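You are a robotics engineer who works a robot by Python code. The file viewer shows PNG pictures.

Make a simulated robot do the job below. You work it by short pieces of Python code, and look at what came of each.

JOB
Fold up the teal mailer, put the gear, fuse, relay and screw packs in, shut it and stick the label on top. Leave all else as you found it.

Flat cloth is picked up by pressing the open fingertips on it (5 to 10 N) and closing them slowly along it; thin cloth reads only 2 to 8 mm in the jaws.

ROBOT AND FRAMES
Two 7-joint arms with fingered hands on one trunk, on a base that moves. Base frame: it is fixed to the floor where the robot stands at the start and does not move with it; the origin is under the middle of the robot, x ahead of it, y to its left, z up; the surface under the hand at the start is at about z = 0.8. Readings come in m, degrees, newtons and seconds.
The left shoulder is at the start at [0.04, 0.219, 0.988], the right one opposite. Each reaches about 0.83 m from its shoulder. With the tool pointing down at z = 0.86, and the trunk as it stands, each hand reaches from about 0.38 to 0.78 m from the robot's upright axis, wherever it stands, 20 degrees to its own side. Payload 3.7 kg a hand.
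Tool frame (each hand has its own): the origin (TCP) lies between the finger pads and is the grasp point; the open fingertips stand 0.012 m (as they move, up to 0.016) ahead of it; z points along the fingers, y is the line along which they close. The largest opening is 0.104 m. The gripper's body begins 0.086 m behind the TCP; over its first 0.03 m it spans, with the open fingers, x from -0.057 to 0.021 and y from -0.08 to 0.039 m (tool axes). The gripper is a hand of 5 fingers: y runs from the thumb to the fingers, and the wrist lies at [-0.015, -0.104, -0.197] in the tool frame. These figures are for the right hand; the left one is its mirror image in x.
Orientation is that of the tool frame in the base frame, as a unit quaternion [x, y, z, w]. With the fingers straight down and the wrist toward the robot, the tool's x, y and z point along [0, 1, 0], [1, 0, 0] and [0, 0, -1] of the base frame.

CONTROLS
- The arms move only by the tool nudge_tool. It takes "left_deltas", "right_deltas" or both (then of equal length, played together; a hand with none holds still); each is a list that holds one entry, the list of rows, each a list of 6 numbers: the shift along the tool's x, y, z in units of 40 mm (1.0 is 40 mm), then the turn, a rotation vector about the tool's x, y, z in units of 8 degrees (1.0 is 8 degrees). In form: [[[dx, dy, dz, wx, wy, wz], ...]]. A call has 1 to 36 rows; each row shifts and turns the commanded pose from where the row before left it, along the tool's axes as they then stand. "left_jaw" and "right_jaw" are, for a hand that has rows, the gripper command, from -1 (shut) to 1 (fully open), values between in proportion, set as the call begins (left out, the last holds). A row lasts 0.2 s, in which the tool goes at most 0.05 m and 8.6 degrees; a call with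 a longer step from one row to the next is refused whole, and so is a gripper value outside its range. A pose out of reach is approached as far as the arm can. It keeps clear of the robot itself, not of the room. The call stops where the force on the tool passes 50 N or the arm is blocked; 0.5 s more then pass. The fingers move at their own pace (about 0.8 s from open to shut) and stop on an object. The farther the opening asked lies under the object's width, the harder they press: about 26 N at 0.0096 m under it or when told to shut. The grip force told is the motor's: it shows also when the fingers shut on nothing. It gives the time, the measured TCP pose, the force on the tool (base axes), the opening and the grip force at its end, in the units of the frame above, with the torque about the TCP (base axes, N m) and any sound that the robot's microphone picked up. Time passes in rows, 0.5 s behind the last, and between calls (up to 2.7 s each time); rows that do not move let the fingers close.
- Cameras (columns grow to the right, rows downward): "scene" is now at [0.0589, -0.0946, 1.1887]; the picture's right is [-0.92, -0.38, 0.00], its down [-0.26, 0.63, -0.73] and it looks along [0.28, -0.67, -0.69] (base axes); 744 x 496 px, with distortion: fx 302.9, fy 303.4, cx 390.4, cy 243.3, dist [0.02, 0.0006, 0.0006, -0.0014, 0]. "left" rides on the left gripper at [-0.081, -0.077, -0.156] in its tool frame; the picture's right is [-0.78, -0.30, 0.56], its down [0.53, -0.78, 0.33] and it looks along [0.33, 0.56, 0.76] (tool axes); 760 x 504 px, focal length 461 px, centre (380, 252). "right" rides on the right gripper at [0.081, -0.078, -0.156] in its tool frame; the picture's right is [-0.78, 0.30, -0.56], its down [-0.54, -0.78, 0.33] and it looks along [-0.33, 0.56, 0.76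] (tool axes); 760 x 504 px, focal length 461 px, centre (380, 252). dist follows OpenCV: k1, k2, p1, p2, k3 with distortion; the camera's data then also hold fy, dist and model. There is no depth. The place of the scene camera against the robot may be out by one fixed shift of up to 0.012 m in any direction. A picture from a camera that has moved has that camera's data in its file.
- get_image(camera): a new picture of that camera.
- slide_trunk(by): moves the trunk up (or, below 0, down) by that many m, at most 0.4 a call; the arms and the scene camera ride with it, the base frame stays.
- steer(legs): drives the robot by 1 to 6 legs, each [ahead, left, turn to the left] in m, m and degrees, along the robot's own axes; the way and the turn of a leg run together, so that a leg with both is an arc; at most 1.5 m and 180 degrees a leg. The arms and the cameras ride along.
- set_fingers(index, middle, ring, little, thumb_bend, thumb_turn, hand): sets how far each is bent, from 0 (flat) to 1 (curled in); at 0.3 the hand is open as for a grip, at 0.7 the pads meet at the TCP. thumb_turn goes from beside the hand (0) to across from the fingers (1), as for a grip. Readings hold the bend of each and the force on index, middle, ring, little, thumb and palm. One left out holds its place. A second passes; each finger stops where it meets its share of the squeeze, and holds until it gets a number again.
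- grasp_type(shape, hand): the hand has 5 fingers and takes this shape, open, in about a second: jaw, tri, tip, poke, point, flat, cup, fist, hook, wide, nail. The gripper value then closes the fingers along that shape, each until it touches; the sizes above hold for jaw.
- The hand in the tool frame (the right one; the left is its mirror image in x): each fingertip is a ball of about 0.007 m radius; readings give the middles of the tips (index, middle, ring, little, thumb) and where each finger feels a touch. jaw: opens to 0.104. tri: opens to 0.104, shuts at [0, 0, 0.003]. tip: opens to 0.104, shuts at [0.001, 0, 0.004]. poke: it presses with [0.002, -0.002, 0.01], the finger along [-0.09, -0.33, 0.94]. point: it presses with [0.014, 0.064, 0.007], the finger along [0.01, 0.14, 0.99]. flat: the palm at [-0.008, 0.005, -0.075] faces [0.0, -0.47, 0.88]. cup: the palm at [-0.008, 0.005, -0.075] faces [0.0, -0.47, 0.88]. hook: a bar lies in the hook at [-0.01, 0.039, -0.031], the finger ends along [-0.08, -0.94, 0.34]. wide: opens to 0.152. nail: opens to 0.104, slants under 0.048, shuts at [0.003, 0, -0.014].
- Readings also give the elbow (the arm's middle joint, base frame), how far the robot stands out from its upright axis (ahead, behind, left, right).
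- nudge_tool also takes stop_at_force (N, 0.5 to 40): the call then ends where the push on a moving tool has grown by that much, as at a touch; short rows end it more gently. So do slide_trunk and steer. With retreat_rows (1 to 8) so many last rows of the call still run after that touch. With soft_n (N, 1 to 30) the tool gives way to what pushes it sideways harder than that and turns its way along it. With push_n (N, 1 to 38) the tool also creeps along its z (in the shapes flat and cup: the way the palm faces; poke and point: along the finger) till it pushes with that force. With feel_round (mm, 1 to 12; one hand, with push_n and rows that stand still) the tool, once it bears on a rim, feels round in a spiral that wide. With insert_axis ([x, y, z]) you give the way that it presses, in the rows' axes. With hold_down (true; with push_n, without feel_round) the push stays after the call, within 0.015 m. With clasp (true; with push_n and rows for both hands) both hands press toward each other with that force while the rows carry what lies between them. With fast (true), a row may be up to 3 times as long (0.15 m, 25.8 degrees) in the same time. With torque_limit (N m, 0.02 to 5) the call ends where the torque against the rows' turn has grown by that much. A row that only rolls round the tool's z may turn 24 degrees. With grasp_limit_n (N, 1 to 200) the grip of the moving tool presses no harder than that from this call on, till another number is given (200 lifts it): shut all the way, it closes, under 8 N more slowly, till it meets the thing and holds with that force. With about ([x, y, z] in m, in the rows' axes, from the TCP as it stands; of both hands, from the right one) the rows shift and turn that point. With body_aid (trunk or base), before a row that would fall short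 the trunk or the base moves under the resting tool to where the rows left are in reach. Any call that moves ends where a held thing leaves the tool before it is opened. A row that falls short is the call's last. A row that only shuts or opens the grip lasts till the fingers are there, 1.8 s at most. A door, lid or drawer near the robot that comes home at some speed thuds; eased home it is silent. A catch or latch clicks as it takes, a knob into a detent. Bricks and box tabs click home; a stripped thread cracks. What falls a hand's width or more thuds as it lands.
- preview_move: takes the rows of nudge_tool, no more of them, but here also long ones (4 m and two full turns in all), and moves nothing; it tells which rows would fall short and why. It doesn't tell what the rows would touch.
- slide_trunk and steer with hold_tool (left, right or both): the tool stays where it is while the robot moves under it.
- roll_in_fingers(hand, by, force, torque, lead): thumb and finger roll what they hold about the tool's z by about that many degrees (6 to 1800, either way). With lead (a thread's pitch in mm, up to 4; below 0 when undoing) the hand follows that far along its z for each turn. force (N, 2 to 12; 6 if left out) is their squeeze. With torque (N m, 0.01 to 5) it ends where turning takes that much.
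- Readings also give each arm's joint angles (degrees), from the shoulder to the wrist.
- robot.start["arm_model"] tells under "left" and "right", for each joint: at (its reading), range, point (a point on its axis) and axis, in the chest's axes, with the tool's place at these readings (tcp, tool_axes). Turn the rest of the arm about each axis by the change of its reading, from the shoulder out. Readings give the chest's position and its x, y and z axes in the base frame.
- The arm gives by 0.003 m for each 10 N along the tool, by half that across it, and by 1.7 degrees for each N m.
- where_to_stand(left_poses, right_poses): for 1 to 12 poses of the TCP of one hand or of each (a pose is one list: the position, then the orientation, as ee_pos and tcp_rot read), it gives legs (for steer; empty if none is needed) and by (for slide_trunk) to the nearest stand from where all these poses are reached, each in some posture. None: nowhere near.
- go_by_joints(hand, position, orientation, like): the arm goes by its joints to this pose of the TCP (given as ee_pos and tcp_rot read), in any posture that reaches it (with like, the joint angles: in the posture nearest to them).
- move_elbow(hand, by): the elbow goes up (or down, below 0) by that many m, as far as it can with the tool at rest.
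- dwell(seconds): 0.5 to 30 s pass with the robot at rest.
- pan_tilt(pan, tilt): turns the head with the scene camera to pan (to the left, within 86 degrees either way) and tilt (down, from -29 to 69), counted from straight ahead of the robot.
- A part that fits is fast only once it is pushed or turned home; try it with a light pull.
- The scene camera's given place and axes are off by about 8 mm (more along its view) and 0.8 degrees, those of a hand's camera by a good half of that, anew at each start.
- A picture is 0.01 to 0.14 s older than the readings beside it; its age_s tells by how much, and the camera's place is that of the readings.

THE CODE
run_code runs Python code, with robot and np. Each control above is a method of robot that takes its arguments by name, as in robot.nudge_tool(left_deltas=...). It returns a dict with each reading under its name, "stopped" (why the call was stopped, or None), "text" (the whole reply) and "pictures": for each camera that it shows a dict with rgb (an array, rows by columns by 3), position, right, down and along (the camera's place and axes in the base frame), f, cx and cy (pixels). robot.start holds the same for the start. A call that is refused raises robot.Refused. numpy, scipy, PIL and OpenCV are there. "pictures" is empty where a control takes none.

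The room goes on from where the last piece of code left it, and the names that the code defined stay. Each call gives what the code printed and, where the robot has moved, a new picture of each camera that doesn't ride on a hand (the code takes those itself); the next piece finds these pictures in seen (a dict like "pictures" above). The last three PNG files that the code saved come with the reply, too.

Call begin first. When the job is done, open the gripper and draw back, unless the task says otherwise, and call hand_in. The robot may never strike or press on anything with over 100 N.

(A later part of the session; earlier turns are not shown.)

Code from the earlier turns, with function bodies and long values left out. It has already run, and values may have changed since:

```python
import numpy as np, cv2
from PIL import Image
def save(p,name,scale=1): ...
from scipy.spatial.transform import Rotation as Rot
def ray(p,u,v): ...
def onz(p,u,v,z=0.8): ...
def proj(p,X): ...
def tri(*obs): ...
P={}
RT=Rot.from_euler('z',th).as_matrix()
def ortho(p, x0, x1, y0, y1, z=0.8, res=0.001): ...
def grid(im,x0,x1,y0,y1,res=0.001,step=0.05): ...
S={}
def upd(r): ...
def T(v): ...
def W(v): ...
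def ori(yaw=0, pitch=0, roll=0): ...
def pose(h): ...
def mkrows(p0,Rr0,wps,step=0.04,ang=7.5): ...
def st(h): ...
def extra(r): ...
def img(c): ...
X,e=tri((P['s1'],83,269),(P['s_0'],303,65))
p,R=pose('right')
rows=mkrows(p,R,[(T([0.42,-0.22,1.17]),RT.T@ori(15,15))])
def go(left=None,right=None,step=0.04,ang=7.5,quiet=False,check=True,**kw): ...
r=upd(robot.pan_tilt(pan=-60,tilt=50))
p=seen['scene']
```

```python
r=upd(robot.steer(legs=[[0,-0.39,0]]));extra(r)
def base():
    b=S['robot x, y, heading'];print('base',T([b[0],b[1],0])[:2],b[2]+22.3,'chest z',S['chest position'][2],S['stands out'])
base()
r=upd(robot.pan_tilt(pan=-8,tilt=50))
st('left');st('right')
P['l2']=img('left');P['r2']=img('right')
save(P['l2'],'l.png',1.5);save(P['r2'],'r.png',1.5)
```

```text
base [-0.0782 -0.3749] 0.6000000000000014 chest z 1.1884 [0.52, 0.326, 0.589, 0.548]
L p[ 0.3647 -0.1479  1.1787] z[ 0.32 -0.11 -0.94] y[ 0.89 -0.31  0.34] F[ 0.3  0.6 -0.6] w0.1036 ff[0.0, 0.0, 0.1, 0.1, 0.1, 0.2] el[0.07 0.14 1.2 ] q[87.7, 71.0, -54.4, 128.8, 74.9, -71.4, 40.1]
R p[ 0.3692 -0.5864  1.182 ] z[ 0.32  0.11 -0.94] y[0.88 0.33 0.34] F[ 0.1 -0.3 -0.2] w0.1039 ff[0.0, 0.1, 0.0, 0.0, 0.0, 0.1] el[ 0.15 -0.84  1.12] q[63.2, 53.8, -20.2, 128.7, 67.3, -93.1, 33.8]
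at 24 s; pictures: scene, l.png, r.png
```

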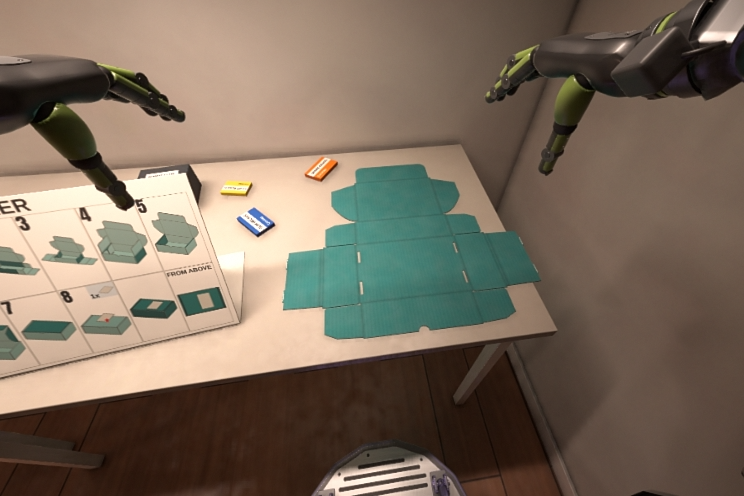

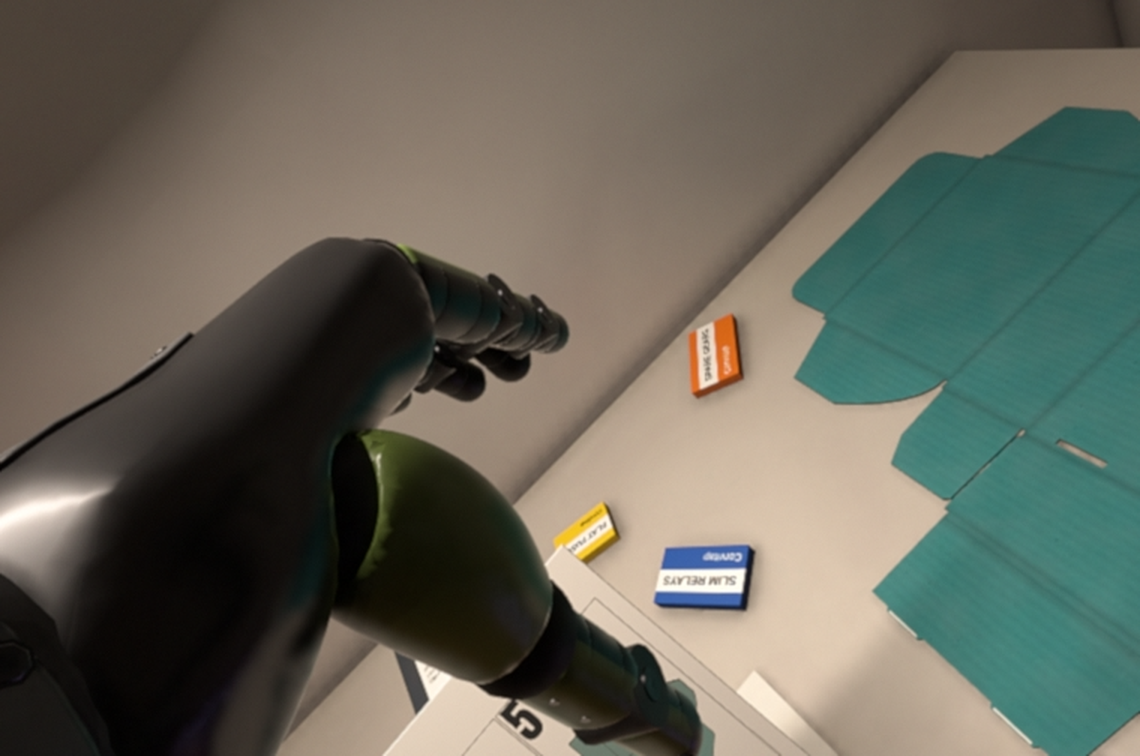

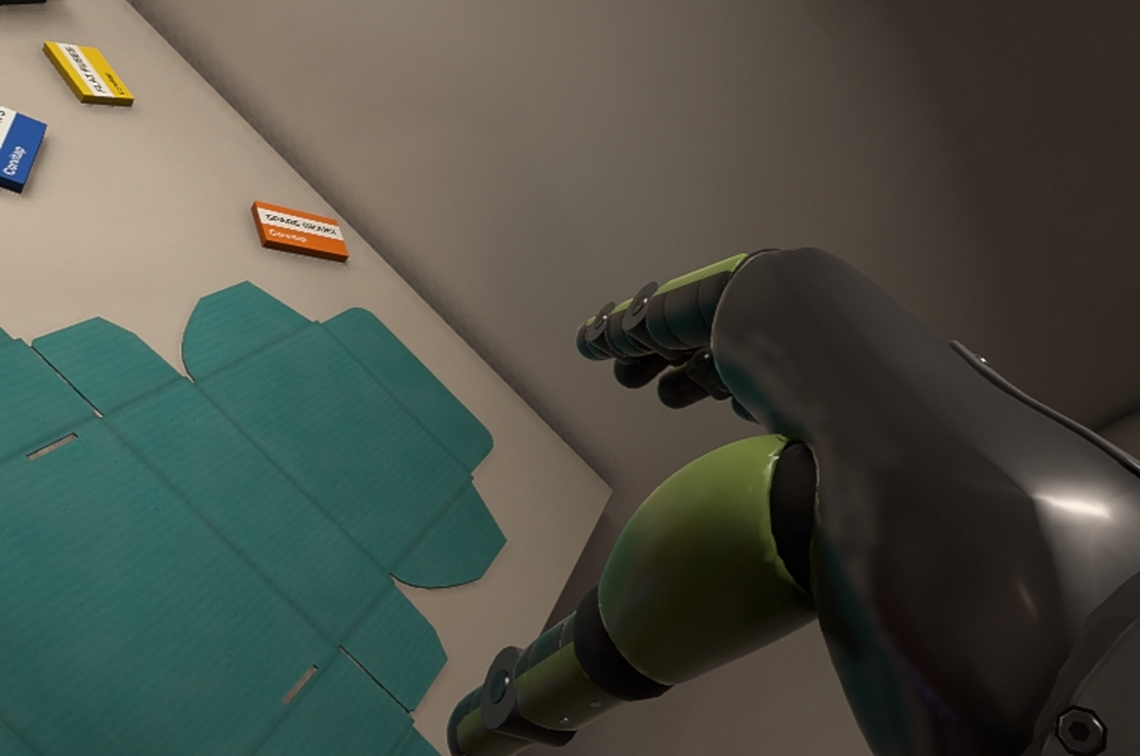

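```python
P['s3']=seen['scene']
go(left=([0.38,-0.29,1.14],ori(-20,5)),right=([0.38,-0.60,1.14],ori(20,5)))
r=upd(robot.slide_trunk(by=-0.07));extra(r)
go(left=([0.36,-0.33,0.98],ori(-20,0)),right=([0.36,-0.62,0.98],ori(20,0)))
base()
P['l3']=img('left');P['r3']=img('right')
save(P['l3'],'l.png',1.5);save(P['r3'],'r.png',1.5)
B=(0.2,0.95,-0.8,-0.1)
Image.fromarray(np.hstack([grid(ortho(P[k],*B),*B) for k in('s3','r3')])).save('a.png')
```

```text
>> None ["left joints allow a turn about the tool's z of: [200.0, -150.0]", "right joints allow a turn about the tool's z of: [160.0, -190.0]"]
L p[ 0.3801 -0.2908  1.1409] z[ 0.08 -0.03 -1.  ] y[ 0.94 -0.34  0.09] F[-0.4 -0.3  0.4] w0.1036 ff[0.0, 0.0, 0.0, 0.0, 0.0, 0.1] el[0.22 0.03 1.21] q[93.9, 37.9, -65.4, 117.6, 69.4, -89.9, 55.3]
R p[ 0.3825 -0.5984  1.1409] z[ 0.09  0.03 -1.  ] y[0.94 0.34 0.09] F[-0.6 -0.5  0.2] w0.1039 ff[0.0, 0.0, 0.2, 0.0, 0.0, 0.0] el[ 0.16 -0.83  1.12] q[66.2, 50.9, -27.4, 119.1, 70.0, -100.2, 29.8]
   >> None ["left joints allow a turn about the tool's z of: [210.0, -150.0]", "right joints allow a turn about the tool's z of: [150.0, -200.0]"]
L p[ 0.3598 -0.3312  0.982 ] z[ 0.   -0.01 -1.  ] y[ 0.94 -0.34  0.  ] F[ 0.4 -0.1 -0.7] w0.1036 ff[0.0, 0.1, 0.0, 0.0, 0.0, 0.1] el[ 0.24 -0.    1.1 ] q[85.4, 32.4, -72.6, 120.7, 60.4, -88.7, 63.6]
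R p[ 0.3584 -0.6212  0.979 ] z[-0.01 -0.   -1.  ] y[ 0.94  0.34 -0.01] F[ 0.5 -0.2  0.7] w0.1039 ff[0.0, 0.0, 0.0, 0.0, 0.1, 0.1] el[ 0.11 -0.86  1.02] q[49.1, 59.2, -26.6, 125.3, 67.8, -91.2, 28.9]
base [-0.0781 -0.375 ] 0.6000000000000014 chest z 1.1182 [0.519, 0.37, 0.44, 0.567]
at 29 s; pictures: scene, l.png, r.png, a.png
```

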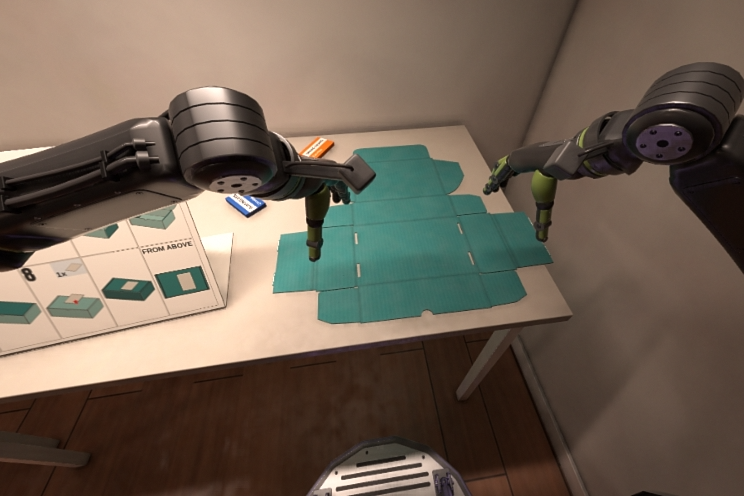

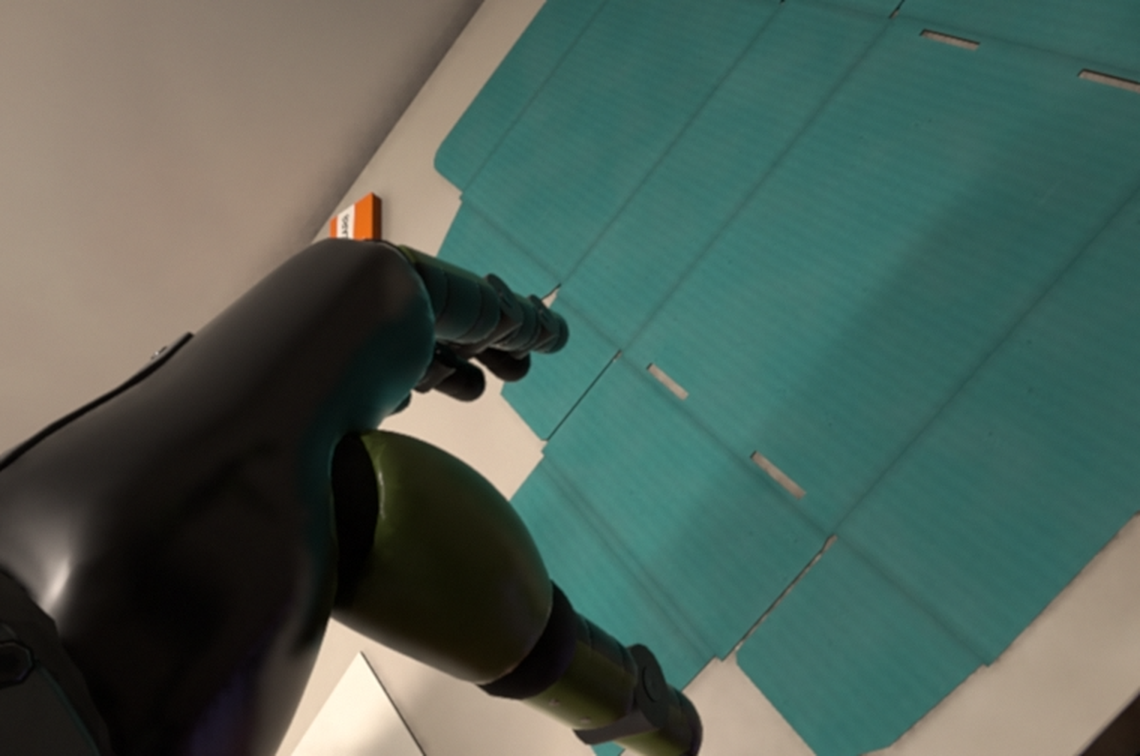

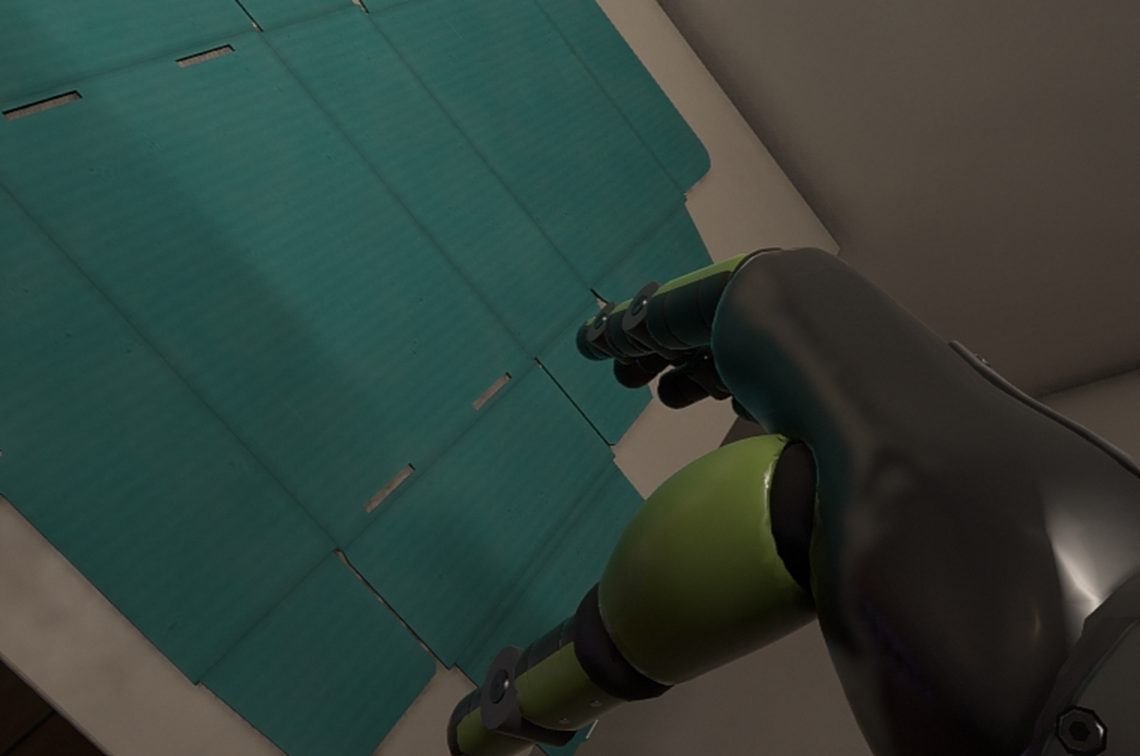

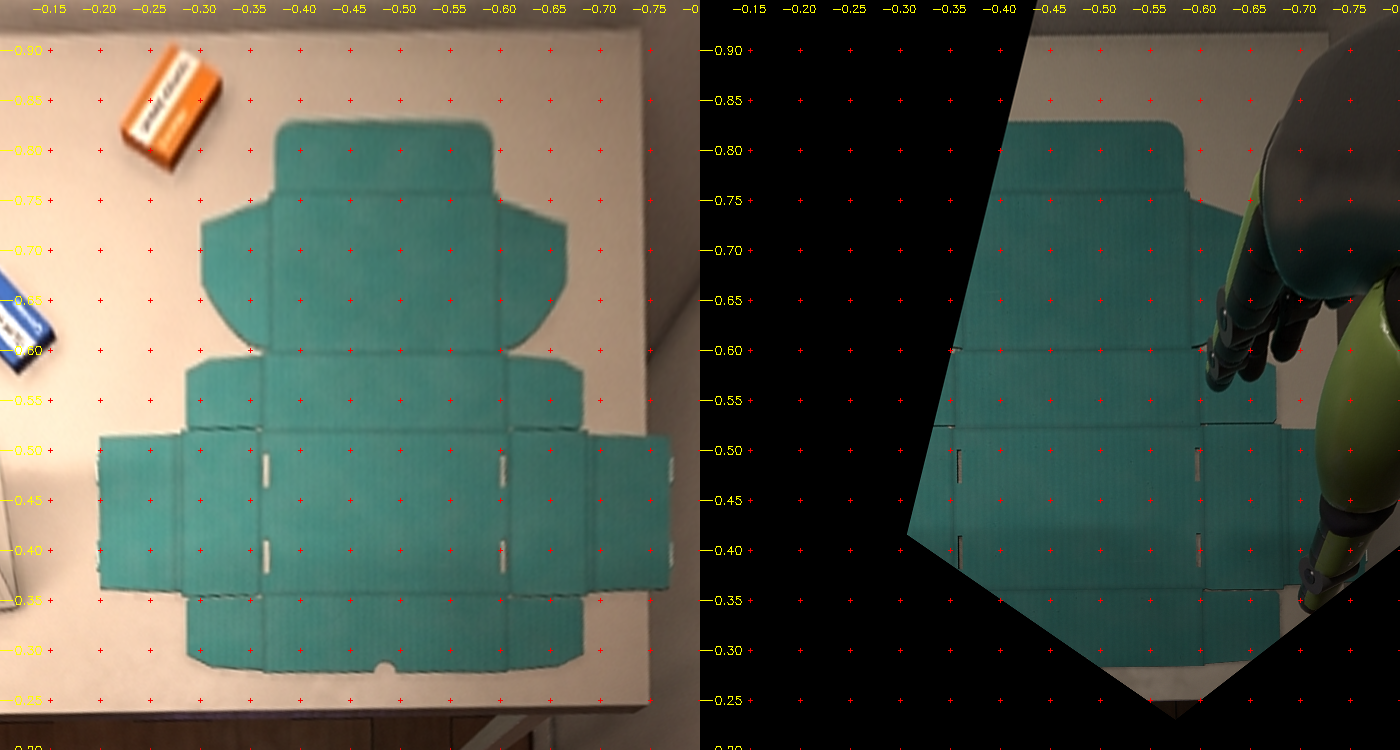

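```python
go(left=([0.40,-0.28,0.98],ori(-20,0)),right=([0.42,-0.52,0.98],ori(0,0)),quiet=True)
upd(robot.pan_tilt(pan=-12,tilt=40))
ims=[];ims2=[]
for sh in ['poke','point','nail','tip','flat','tri']:
    r=upd(robot.grasp_type(shape=sh,hand='right'))
    print(sh,S['right_bend'],S['right_fingertips'],S['right_width'])
    if sh in('nail','tip','tri'):
        r=upd(robot.nudge_tool(right_deltas=[[[0]*6]],right_jaw=-0.6))
        print('  ',S['right_bend'],S['right_fingertips'],S['right_width'])
    ims.append(img('left')['rgb'][:300,380:]); ims2.append(img('right')['rgb'][130:,200:620])
    P['sh_'+sh]=img('scene')
Image.fromarray(np.vstack([np.hstack(ims2[:3]),np.hstack(ims2[3:])])).save('a.png')
ims=[cv2.resize(P['sh_'+sh]['rgb'][100:300,320:560],None,fx=2,fy=2,interpolation=cv2.INTER_CUBIC) for sh in ['poke','point','nail','tip','flat','tri']]
Image.fromarray(np.vstack([np.hstack(ims[:3]),np.hstack(ims[3:])])).save('b.png')
```

```text
>> None ["left joints allow a turn about the tool's z of: [190.0, -150.0]", "right joints allow a turn about the tool's z of: [140.0, -210.0]"]
poke [0.66, 0.92, 0.93, 0.93, 1.0, 0.96] [[0.0023, 0.0061, 0.0042], [-0.0097, -0.0027, -0.0449], [-0.0251, -0.007, -0.0522], [-0.0375, -0.0085, -0.0559], [0.0099, 0.0003, -0.0403]] 0.0
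point [0.26, 0.96, 0.97, 0.96, 1.0, 0.6] [[0.0151, 0.0666, -0.0025], [-0.0104, -0.008, -0.0522], [-0.025, -0.011, -0.057], [-0.0378, -0.0106, -0.0621], [0.018, 0.0329, -0.0269]] 0.0
nail [0.32, 0.94, 0.96, 0.97, 0.31, 0.96] [[0.0001, 0.0579, 0.002], [-0.0086, -0.0043, -0.0468], [-0.0251, -0.008, -0.0566], [-0.0361, -0.0093, -0.063], [0.0015, -0.0562, 0.0024]] 0.0916
   [0.72, 0.93, 0.95, 0.96, 0.5, 1.0] [[0.002, 0.0171, -0.0148], [-0.0083, -0.003, -0.0468], [-0.0251, -0.0077, -0.0548], [-0.0358, -0.0082, -0.061], [0.002, -0.018, -0.0149]] 0.0202
tip [0.3, 0.93, 0.95, 0.96, 0.33, 0.97] [[-0.0003, 0.0593, 0.0023], [-0.0082, -0.0037, -0.0472], [-0.0251, -0.0077, -0.0548], [-0.0358, -0.0082, -0.061], [0.0004, -0.0574, 0.0017]] 0.0937
   [0.63, 0.93, 0.95, 0.96, 0.62, 1.0] [[0.0002, 0.0167, 0.0028], [-0.0082, -0.0037, -0.0472], [-0.0251, -0.0077, -0.0548], [-0.0366, -0.0087, -0.062], [0.0, -0.0185, 0.0025]] 0.021
flat [0.03, 0.05, 0.05, 0.11, 0.34, 0.19] [[0.0114, 0.0941, -0.0227], [-0.0115, 0.0988, -0.0127], [-0.0326, 0.0932, -0.019], [-0.055, 0.069, -0.0298], [0.0446, 0.0537, -0.046]] 0.096
tri [0.29, 0.3, 0.93, 0.92, 0.33, 0.92] [[0.0087, 0.0613, 0.0019], [-0.0092, 0.0601, 0.0031], [-0.0248, -0.0076, -0.0515], [-0.0381, -0.0093, -0.0556], [0.0095, -0.0519, 0.005]] 0.0978
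   [0.62, 0.62, 0.95, 0.96, 0.63, 1.0] [[0.0095, 0.0169, 0.0042], [-0.0088, 0.0185, 0.0038], [-0.0249, -0.0061, -0.0555], [-0.0369, -0.0086, -0.0624], [-0.0003, -0.0179, 0.0029]] 0.0199
at 44 s; pictures: scene, a.png, b.png
```

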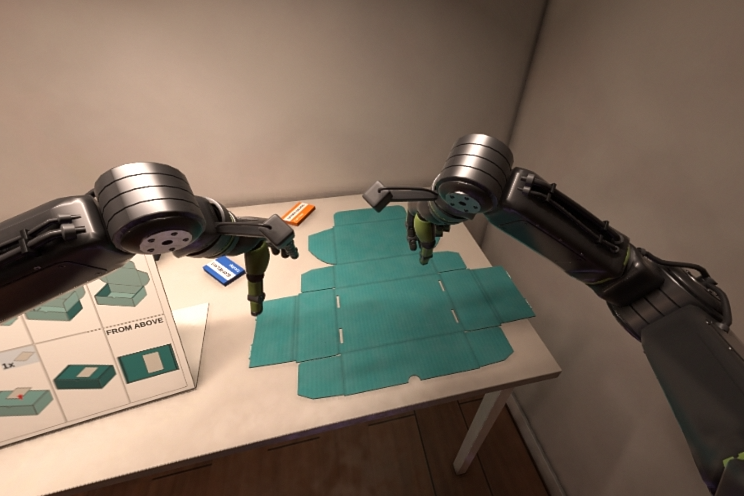

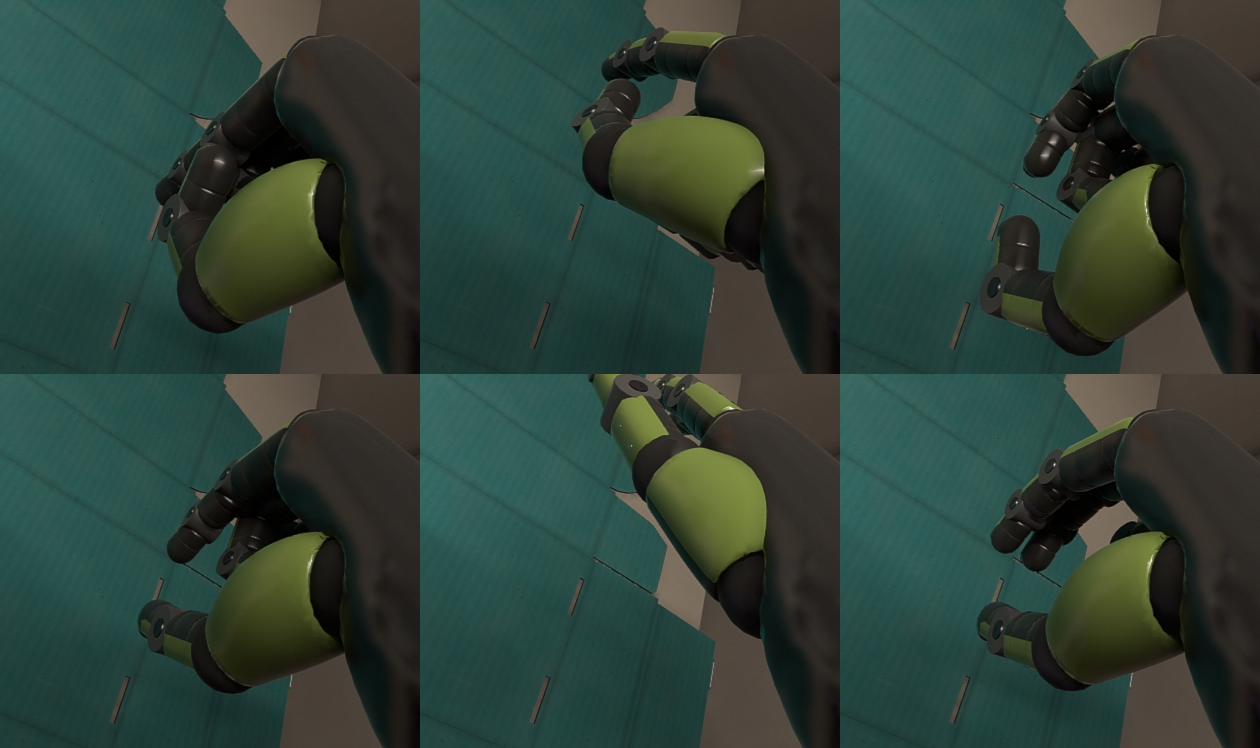

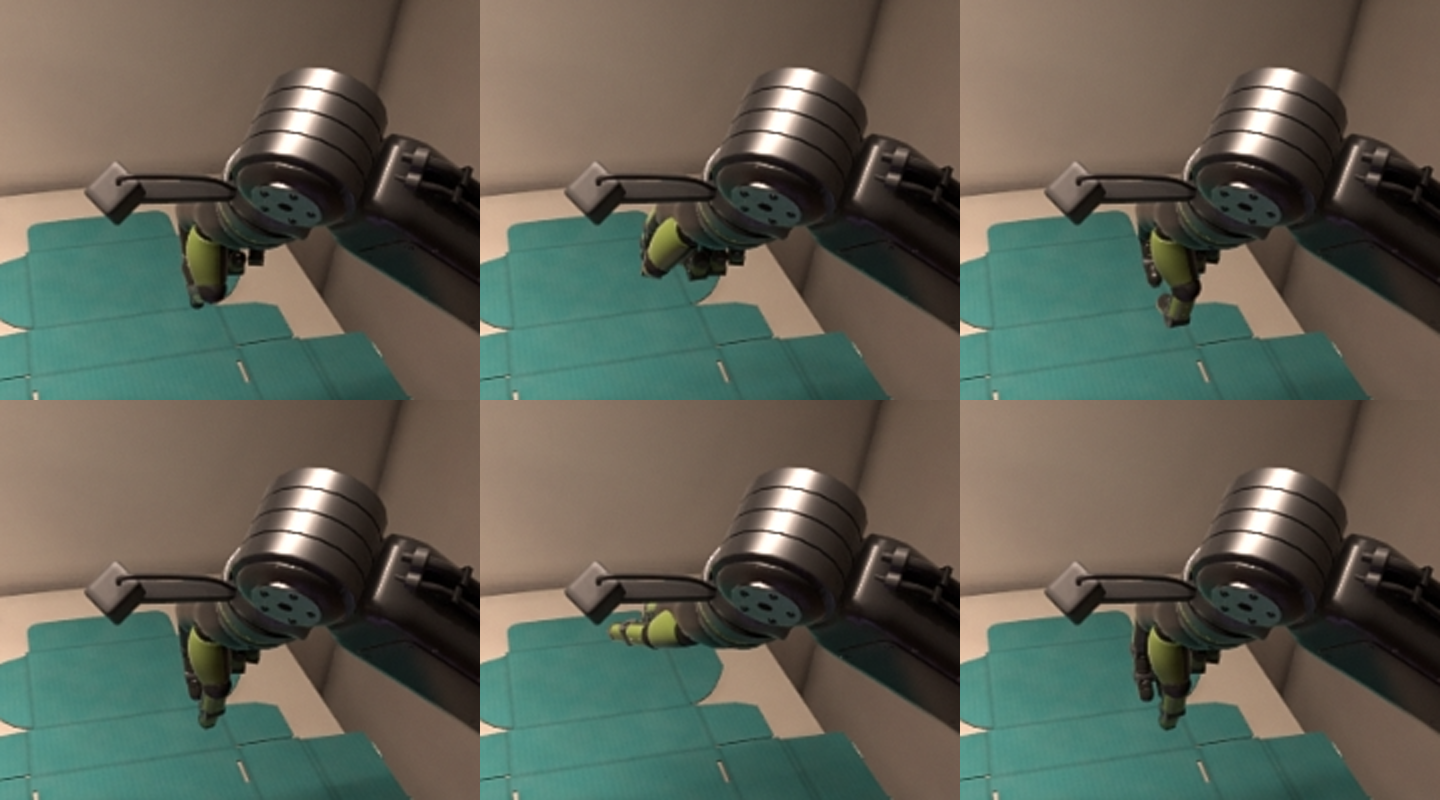

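```python
def shape(h,s,jaw=None):
    r=upd(robot.grasp_type(shape=s,hand=h));extra(r)
    if jaw is not None: setjaw(h,jaw)
def setjaw(h,j,**kw):
    r=upd(robot.nudge_tool(**{h+'_deltas':[[[0]*6]],h+'_jaw':j},**kw));extra(r);return r
def extra(r):
    keys=('time_s','left_','right_','trunk travel','robot x','stands out','chest ','head pan','left joints allow','right joints allow')
    t=[l for l in r['text'].split('\n') if not l.startswith(keys) and l.strip()]
    tt=[l for l in r['text'].split('\n') if l.startswith(('left_','right_')) and 'touch' in l.split(':')[0]]
    if t or r.get('stopped') or tt: print('   >>',r.get('stopped'),t,tt)
def upd(r):
    for k in [k for k in S if 'touch' in k]: S.pop(k)
    S.update({k:v for k,v in r.items() if k not in('pictures',)}); return r
def tips(h):
    p,R=pose(h); return p+np.array(S[h+'_fingertips'])@R.T
def rel(h,d,n=None,R=None,**kw):
    p,R_=pose(h); w=(p+np.array(d),R if R is not None else R_)+((n,) if n else ())
    return go(**{h:w},**kw)
shape('right','tip',0.5)
go(right=([0.44,-0.52,0.85],ori(0,0)))
r=rel('right',[0,0,-0.06],n=20,stop_at_force=2.5)
print(r['text']);print(tips('right'))
P['r4']=img('right');save(P['r4'],'r.png',1.5)
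P['l4']=img('left');save(P['l4'],'l.png',1.5)
```

```text
R p[ 0.4437 -0.5218  0.8498] z[ 0.  0. -1.] y[ 1.   -0.01  0.  ] F[ 0.  -0.3  0.3] w0.0769 ff[0.0, 0.0, 0.1, 0.0, 0.0, 0.1] el[ 0.18 -0.77  0.98] q[54.0, 38.5, -57.2, 109.6, 34.4, -86.1, 57.1]
   >> stopped in row 14 (right hand): the force on the tool changed by as much as was asked; the commanded pose now lies on the row's line, as far along as the tool got ["stopped in row 14 (right hand): the force on the tool changed by as much as was asked; the commanded pose now lies on the row's line, as far along as the tool got"] ['right_touch: [[0.0036, 0.0508, 0.011], -, -, -, -]']
R p[ 0.4447 -0.519   0.8141] z[ 0.  0. -1.] y[ 1.   -0.01  0.  ] F[ 0.3 -0.1  0.8] w0.0769 ff[0.7, 0.0, 0.0, 0.0, 0.1, 0.0] el[ 0.18 -0.77  0.96] q[51.3, 38.3, -60.0, 107.4, 31.0, -81.5, 58.4]
time_s: 51.0
left_ee_pos: [0.2648, -0.4087, 0.9793]
left_tcp_rot: [0.915, 0.404, 0.002, -0.001]
left_wrist_force: [0.4, -0.5, 0.5]
left_moment: [0.02, -0.01, 0.01]
left_width: 0.1036
left_finger_force: 0.0
left_shape: jaw
left_bend: [0.3, 0.3, 0.3, 0.3, 0.3, 0.97]
left_finger forces: [0.0, 0.0, 0.1, 0.0, 0.0, 0.1]
left_fingertips: [[-0.0058, 0.0575, 0.0026], [0.0111, 0.0595, 0.0039], [0.0279, 0.0599, -0.0001], [0.0427, 0.0576, -0.0192], [0.0001, -0.0582, 0.0017]]
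left_joint angles: [85.0, 40.0, -72.1, 115.3, 63.0, -82.3, 52.3]
left_elbow: [0.2067, -0.0442, 1.1006]
right_ee_pos: [0.2145, -0.6489, 0.8141]
right_tcp_rot: [0.832, 0.555, 0.002, 0.0]
right_wrist_force: [0.2, -0.2, 0.8]
right_moment: [-0.02, -0.06, 0.01]
right_width: 0.0769
right_finger_force: 0.0
right_shape: tip
right_bend: [0.39, 0.93, 0.95, 0.96, 0.41, 0.99]
right_finger forces: [0.7, 0.0, 0.0, 0.0, 0.1, 0.0]
right_fingertips: [[0.0, 0.0455, 0.0037], [-0.0083, -0.0038, -0.0467], [-0.0248, -0.0067, -0.0547], [-0.0367, -0.0081, -0.0611], [-0.0007, -0.0465, 0.0026]]
right_touch: [[0.0036, 0.0508, 0.011], -, -, -, -]
right_joint angles: [51.3, 38.3, -60.0, 107.4, 31.0, -81.5, 58.4]
right_elbow: [-0.1303, -0.7816, 0.9625]
right joints allow a turn about the tool's z of: [120.0, -200.0]
trunk travel left (down, up): [-0.355, 0.117]
robot x, y, heading: [-0.2146, -0.3173, -21.7]
stands out: [0.581, 0.371, 0.479, 0.477]
chest position: [-0.2145, -0.3164, 1.1173]
chest axes: [[0.9298, -0.3682, -0.0021], [0.3682, 0.9298, 0.0001], [0.0019, -0.0009, 1.0]]
head pan, tilt: [-12.1, 40.0]
stopped in row 14 (right hand): the force on the tool changed by as much as was asked; the commanded pose now lies on the row's line, as far along as the tool got
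[[ 0.4902 -0.5192  0.8105]
 [ 0.4407 -0.5274  0.8608]
 [ 0.4377 -0.5439  0.8687]
 [ 0.4363 -0.5558  0.8751]
 [ 0.3982 -0.5194  0.8114]]
at 51 s; pictures: scene, r.png, l.png
```

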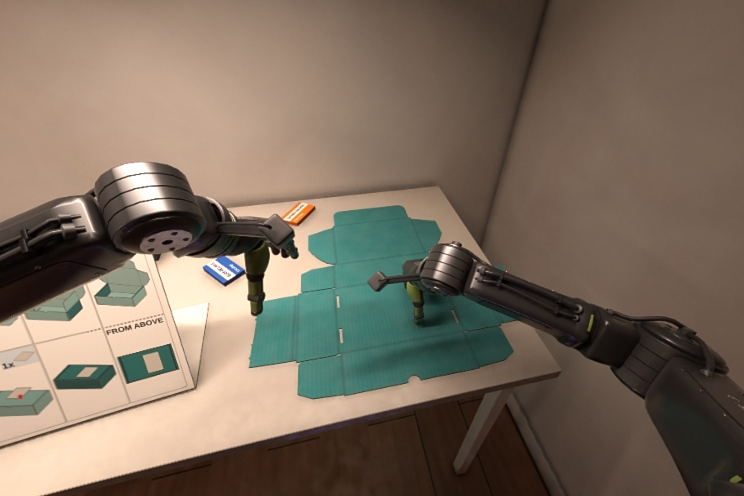

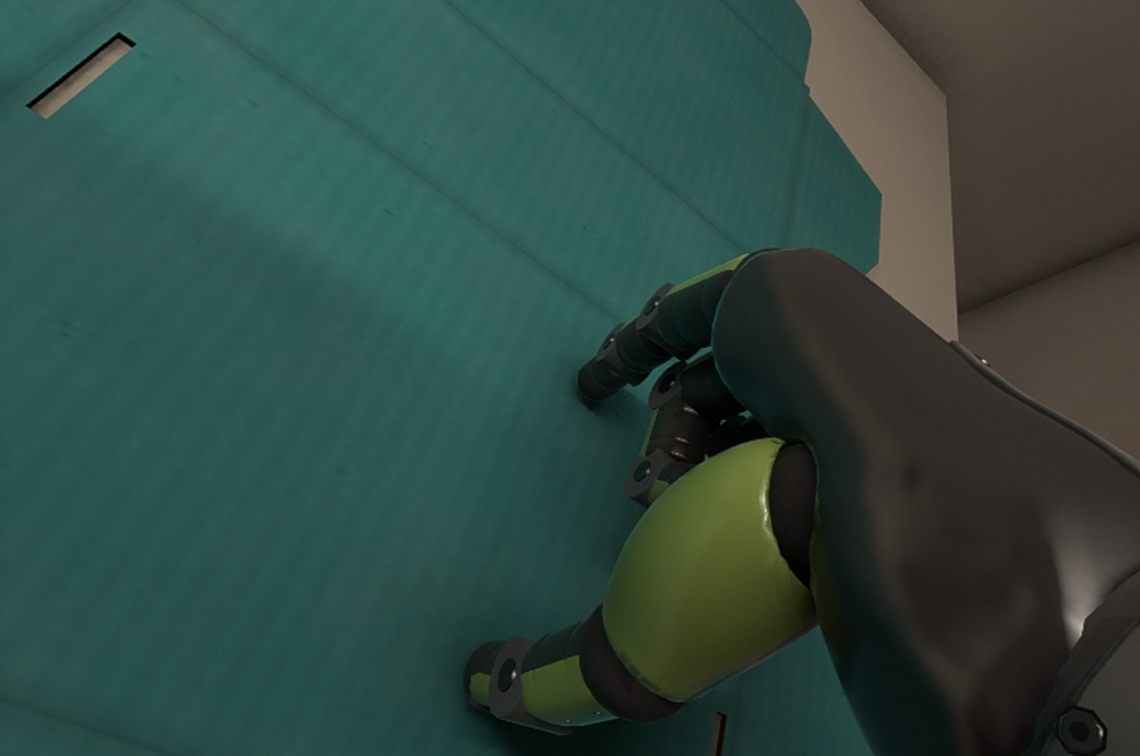

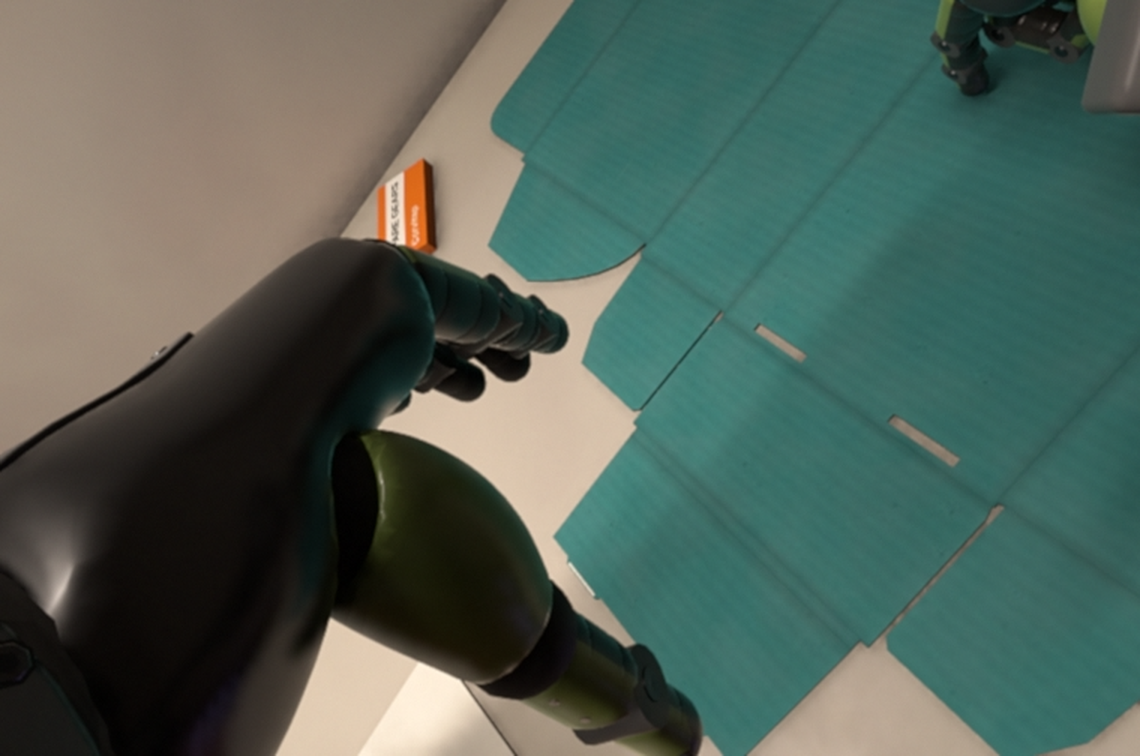

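```python
from scipy.optimize import least_squares
ZT=0.8012; ZB=0.803
OBS={
'l3':{'LBf':(649,366),'LBn':(687,397),'LFf':(754,455),'LFn':(803,495),'RBf':(922,35),'RBn':(979,45),'RFf':(1080,74),'tl':(462,196)},
'r3':{'LBf':(233,49),'LBn':(178,64),'LFf':(81,96),'LFn':(4,116),'RBf':(509,376),'RBn':(476,408),'RFf':(412,467),'RFn':(368,510),'tr':(686,198),'tc':(840,248)},
'l4':{'LBf':(757,328),'LBn':(803,360),'LFf':(891,418),'LFn':(957,462),'tl':(525,159),'wl':(489,245),'il':(554,537)},
'r4':{'LBf':(127,39),'LBn':(36,112),'RFf':(720,713),'wr':(881,195),'tc':(946,94),'tr':(807,86)},
'l2':{'tl':(825,318),'wl':(796,378),'LBf':(1059,442),'LBn':(1105,464),'il':(874,591),'tc':(955,51),'tr':(988,156),'wr':(1065,107)},
'r2':{'wl':(247,281),'tl':(320,322),'tr':(472,478),'wr':(506,541),'tc':(611,488),'LBf':(76,437),'LBn':(28,458),'RBf':(316,667),'RBn':(285,702)},
'r1':{'wl':(473,477),'tl':(543,515),'il':(161,557)},
}
def corr(p,c):
    q=dict(p);A=np.stack([p['right'],p['down'],p['along']],1)
    A2=A@Rot.from_rotvec(c[3:6]).as_matrix()
    q['position']=p['position']+A@c[:3];q['right'],q['down'],q['along']=A2.T
    return q
names=sorted({k for o in OBS.values() for k in o})
X0={n:np.mean([onz(P[k],(o[n][0]+.5)/1.5-.5,(o[n][1]+.5)/1.5-.5,ZB)[:2] for k,o in OBS.items() if n in o],0) for n in names}
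def res(x):
    c={'l':x[:6],'r':x[6:12]};Xs=dict(zip(names,x[12:].reshape(-1,2)));out=[]
    for k,o in OBS.items():
        q=corr(P[k],c[k[0]])
        for n,uv in o.items():
            out+=list(proj(q,list(Xs[n])+[ZT if n=='tc' else ZB])[0]-((np.array(uv)+.5)/1.5-.5))
    for k in 'lr': out+=list(c[k][:3]/0.003)+list(c[k][3:]/0.006)
    return np.array(out)
x0=np.r_[np.zeros(12),np.ravel([X0[n] for n in names])]
print(np.sqrt(np.mean(res(x0)**2)))
s=least_squares(res,x0,loss='soft_l1',x_scale=0.01);print(np.sqrt(np.mean(s.fun**2)),s.x[:12])
CAL={'left':s.x[:6],'right':s.x[6:12],'scene':np.zeros(6)}
FE={n:T(list(v)+[ZB]) for n,v in zip(names,s.x[12:].reshape(-1,2))}
for n in names: print(n,FE[n])
B=(0.22,0.86,-0.8,-0.16)
o=[ortho(corr(P[k],CAL['left' if k[0]=='l' else 'right']),*B,z=ZB,res=0.0008) for k in('l4','r3')]
Image.fromarray(np.hstack([grid(np.clip(i*1.5,0,255).astype(np.uint8),*B,res=0.0008) for i in o])).save('a.png')
Image.fromarray(P['s3']['rgb'][130:350,260:580]).resize((1280,880),Image.BICUBIC).save('b.png')
```

```text
2.5766951891693495
0.6641519458636213 [-0.0038 -0.0006 -0.0006 -0.0042 -0.0031  0.0038 -0.0017 -0.0022 -0.0039
 -0.0035  0.0135 -0.0031]
LBf [ 0.5006 -0.3616  0.803 ]
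LBn [ 0.4675 -0.3618  0.803 ]
LFf [ 0.4151 -0.3628  0.803 ]
LFn [ 0.3814 -0.3627  0.803 ]
RBf [ 0.5032 -0.5989  0.803 ]
RBn [ 0.4705 -0.6003  0.803 ]
RFf [ 0.4177 -0.5997  0.803 ]
RFn [ 0.385  -0.6004  0.803 ]
il [ 0.5147 -0.1951  0.803 ]
tc [ 0.9334 -0.7347  0.803 ]
tl [ 0.7592 -0.365   0.803 ]
tr [ 0.762  -0.5905  0.803 ]
wl [ 0.7276 -0.2961  0.803 ]
wr [ 0.7323 -0.6609  0.803 ]
at 51 s; pictures: a.png, b.png
```

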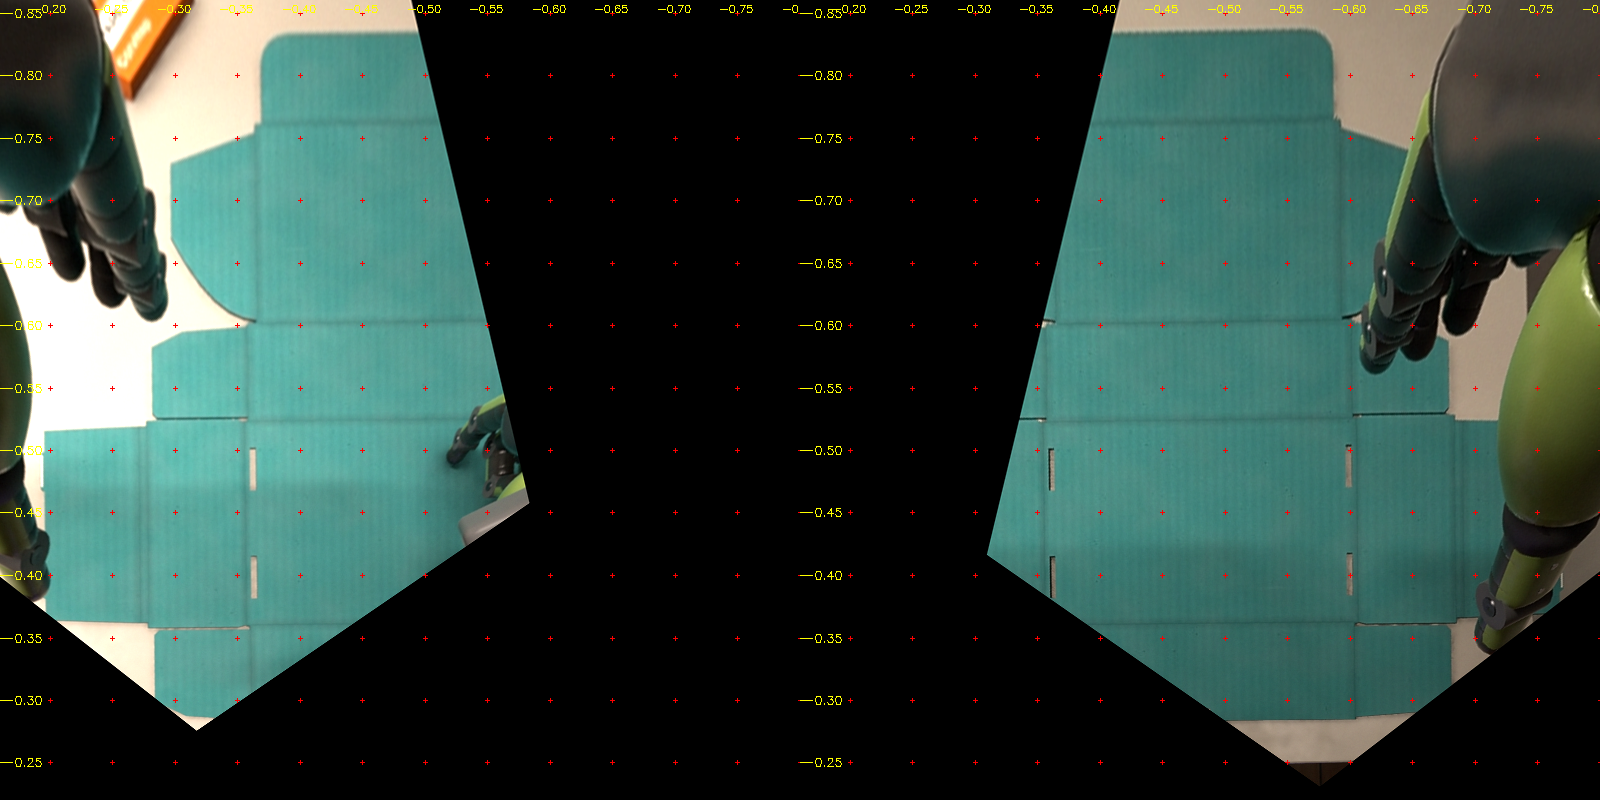

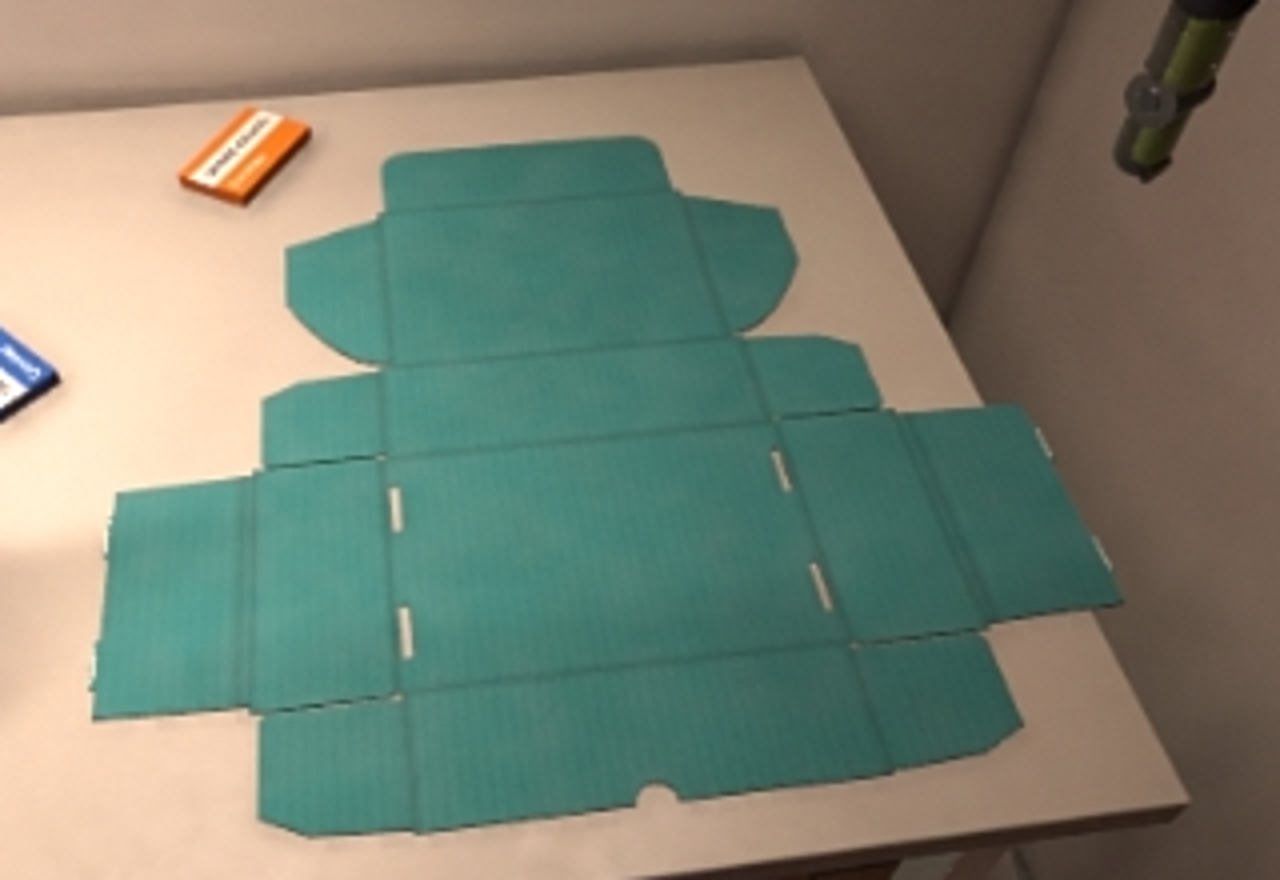

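```python
def z2(u,v): return ((u+.5)/4-.5+260,(v+.5)/4-.5+130)
SO={'LBf':(394,488),'LBn':(397,531),'LFf':(404,607),'LFn':(407,658),'RBf':(776,451),'RBn':(786,491),'RFf':(814,564),'RFn':(828,611),'il':(117,493),'tc':(803,57),'tl':(379,213),'tr':(679,190),'wl':(286,248),'wr':(779,208)}
def res(c):
    q=corr(P['s3'],c);out=[]
    for n,uv in SO.items(): out+=list((proj(q,W(FE[n]))[0]-z2(*uv))/0.5)
    return np.r_[out,c[:3]/0.008,c[3:]/0.012]
s=least_squares(res,np.zeros(6),x_scale=0.01,loss='soft_l1');print(s.x,np.sqrt(np.mean(s.fun**2)));CAL['scene']=s.x
def img(c): 
    p=corr(robot.get_image(camera=c)['pictures'][c],CAL[c]); return p
def pT(p,u,v,z=None,s=1):
    return T(onz(p,(u+.5)/s-.5,(v+.5)/s-.5,ZB if z is None else z))
q=corr(P['s3'],CAL['scene'])
for uv in [(1187,801),(640,878),(93,720),(1124,602),(1021,404),(259,817),(310,838),(415,833),(893,773),(1023,726),(657,783)]: print(uv,pT(q,*z2(*uv)))
BOX=dict(x=0.4425,y=-0.4812,yaw=0.7,z=0.8021)
ANG={}
def hinge(o,ax,a):
    M=np.eye(4);R=Rot.from_rotvec(np.radians(a)*np.array(ax,float)).as_matrix();M[:3,:3]=R;M[:3,3]=np.array(o)-R@np.array(o);return M
def frames(B=None,A=None):
    B=B or BOX;A=ANG if A is None else A;g=lambda k:A.get(k,0)
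    M=np.eye(4);M[:3,:3]=Rot.from_euler('z',B['yaw'],degrees=True).as_matrix();M[:3,3]=[B['x'],B['y'],B['z']]
    F={'base':M}
    F['F']=M@hinge([-.082,0,0],[0,1,0],g('F'));F['B']=M@hinge([.082,0,0],[0,-1,0],g('B'))
    F['lid']=F['B']@hinge([.161,0,0],[0,-1,0],g('lid'));F['tuck']=F['lid']@hinge([.320,0,0],[0,-1,0],g('tuck'))
    for n,s in(('L',1),('R',-1)):
        F['eF'+n]=F['F']@hinge([0,s*.122,0],[s,0,0],g('eF'+n));F['eB'+n]=F['B']@hinge([0,s*.122,0],[s,0,0],g('eB'+n))
        F['w'+n]=F['lid']@hinge([0,s*.1135,0],[s,0,0],g('w'+n))
        F['S'+n]=M@hinge([0,s*.125,0],[s,0,0],g('S'+n))
        F['r'+n]=F['S'+n]@hinge([0,s*.204,0],[s,0,0],g('I'+n)/2)
        F['I'+n]=F['r'+n]@hinge([0,s*.210,0],[s,0,0],g('I'+n)/2)
    return F
POLY={'base':[(-.082,-.125),(.082,-.125),(.082,.125),(-.082,.125)],'F':[(-.082,-.122),(-.159,-.122),(-.159,-.01),(-.149,0),(-.159,.01),(-.159,.122),(-.082,.122)],
'B':[(.082,-.122),(.161,-.122),(.161,.122),(.082,.122)],'lid':[(.161,-.1135),(.32,-.1135),(.32,.1135),(.161,.1135)],
'tuck':[(.32,-.109),(.378,-.109),(.389,-.104),(.393,-.093),(.393,.093),(.389,.104),(.378,.109),(.32,.109)]}
for n,s in(('L',1),('R',-1)):
    f=lambda L:[(x,s*y) for x,y in L]
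    POLY['eF'+n]=f([(-.084,.122),(-.084,.199),(-.142,.199),(-.153,.177),(-.157,.122)])
    POLY['eB'+n]=f([(.084,.122),(.084,.199),(.142,.199),(.153,.177),(.157,.122)])
    POLY['w'+n]=f([(.162,.1135),(.172,.14),(.195,.164),(.228,.1825),(.288,.1825),(.313,.1135)])
    POLY['S'+n]=f([(-.082,.125),(.082,.125),(.082,.204),(-.082,.204)])
    POLY['r'+n]=f([(-.078,.204),(.078,.204),(.078,.21),(-.078,.21)])
    POLY['I'+n]=f([(-.078,.21),(.078,.21),(.075,.286),(-.075,.286)])
    POLY['slotB'+n]=f([(.026,.1165),(.059,.1165),(.059,.1215),(.026,.1215)])
    POLY['slotF'+n]=f([(-.026,.1165),(-.059,.1165),(-.059,.1215),(-.026,.1215)])
def bp(panel,x,y,z=0,B=None,A=None):
    return (frames(B,A)['base' if panel.startswith('slot') else panel]@np.array([x,y,z,1]))[:3]
def over(p,s=1.5,gain=1.0,crop=None,B=None,A=None,draw=True,pts=None):
    im=cv2.resize(np.clip(p['rgb']*gain,0,255).astype(np.uint8),None,fx=s,fy=s,interpolation=cv2.INTER_CUBIC)
    F=frames(B,A)
    if draw:
      for k,pl in POLY.items():
        M=F['base' if k.startswith('slot') else k]
        X=np.array([(M@np.array([x,y,0,1]))[:3] for x,y in pl]);X=np.vstack([X,X[:1]])
        X=np.vstack([np.linspace(a,b,6) for a,b in zip(X[:-1],X[1:])])@RT.T
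        ok=((X-p['position'])@p['along'])>0.03
        uv=(proj(p,X)+.5)*s-.5
        for i in range(len(X)-1):
            if ok[i] and ok[i+1] and np.abs(uv[i:i+2]).max()<5000: cv2.line(im,tuple(np.round(uv[i]).astype(int)),tuple(np.round(uv[i+1]).astype(int)),(255,255,0),1,cv2.LINE_AA)
    for x in (pts if pts is not None else []):
        uv=(proj(p,W(x))[0]+.5)*s-.5; cv2.drawMarker(im,tuple(np.round(uv).astype(int)),(255,0,0),cv2.MARKER_CROSS,9,1)
    if crop: im=im[int(crop[2]*s):int(crop[3]*s),int(crop[0]*s):int(crop[1]*s)]
    return im
def sv(im,n): Image.fromarray(im).save(n)
sv(over(q,4,crop=(260,580,130,350)),'a.png')
sv(over(corr(P['l4'],CAL['left']),pts=tips('right')),'l.png')
sv(over(corr(P['r4'],CAL['right']),gain=1.5,pts=tips('right')),'r.png')
```

```text
[-0.0056 -0.0084  0.0007 -0.0036  0.001  -0.0125] 0.6713577271346385
(1187, 801) [ 0.256  -0.7479  0.803 ]
(640, 878) [ 0.2484 -0.4672  0.803 ]
(93, 720) [ 0.3637 -0.198   0.803 ]
(1124, 602) [ 0.3722 -0.768   0.803 ]
(1021, 404) [ 0.5238 -0.7674  0.803 ]
(259, 817) [ 0.3004 -0.2848  0.803 ]
(310, 838) [ 0.2867 -0.3098  0.803 ]
(415, 833) [ 0.2832 -0.361   0.803 ]
(893, 773) [ 0.2867 -0.6055  0.803 ]
(1023, 726) [ 0.3046 -0.6817  0.803 ]
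(657, 783) [ 0.295  -0.4845  0.803 ]
at 51 s; pictures: a.png, l.png, r.png
```

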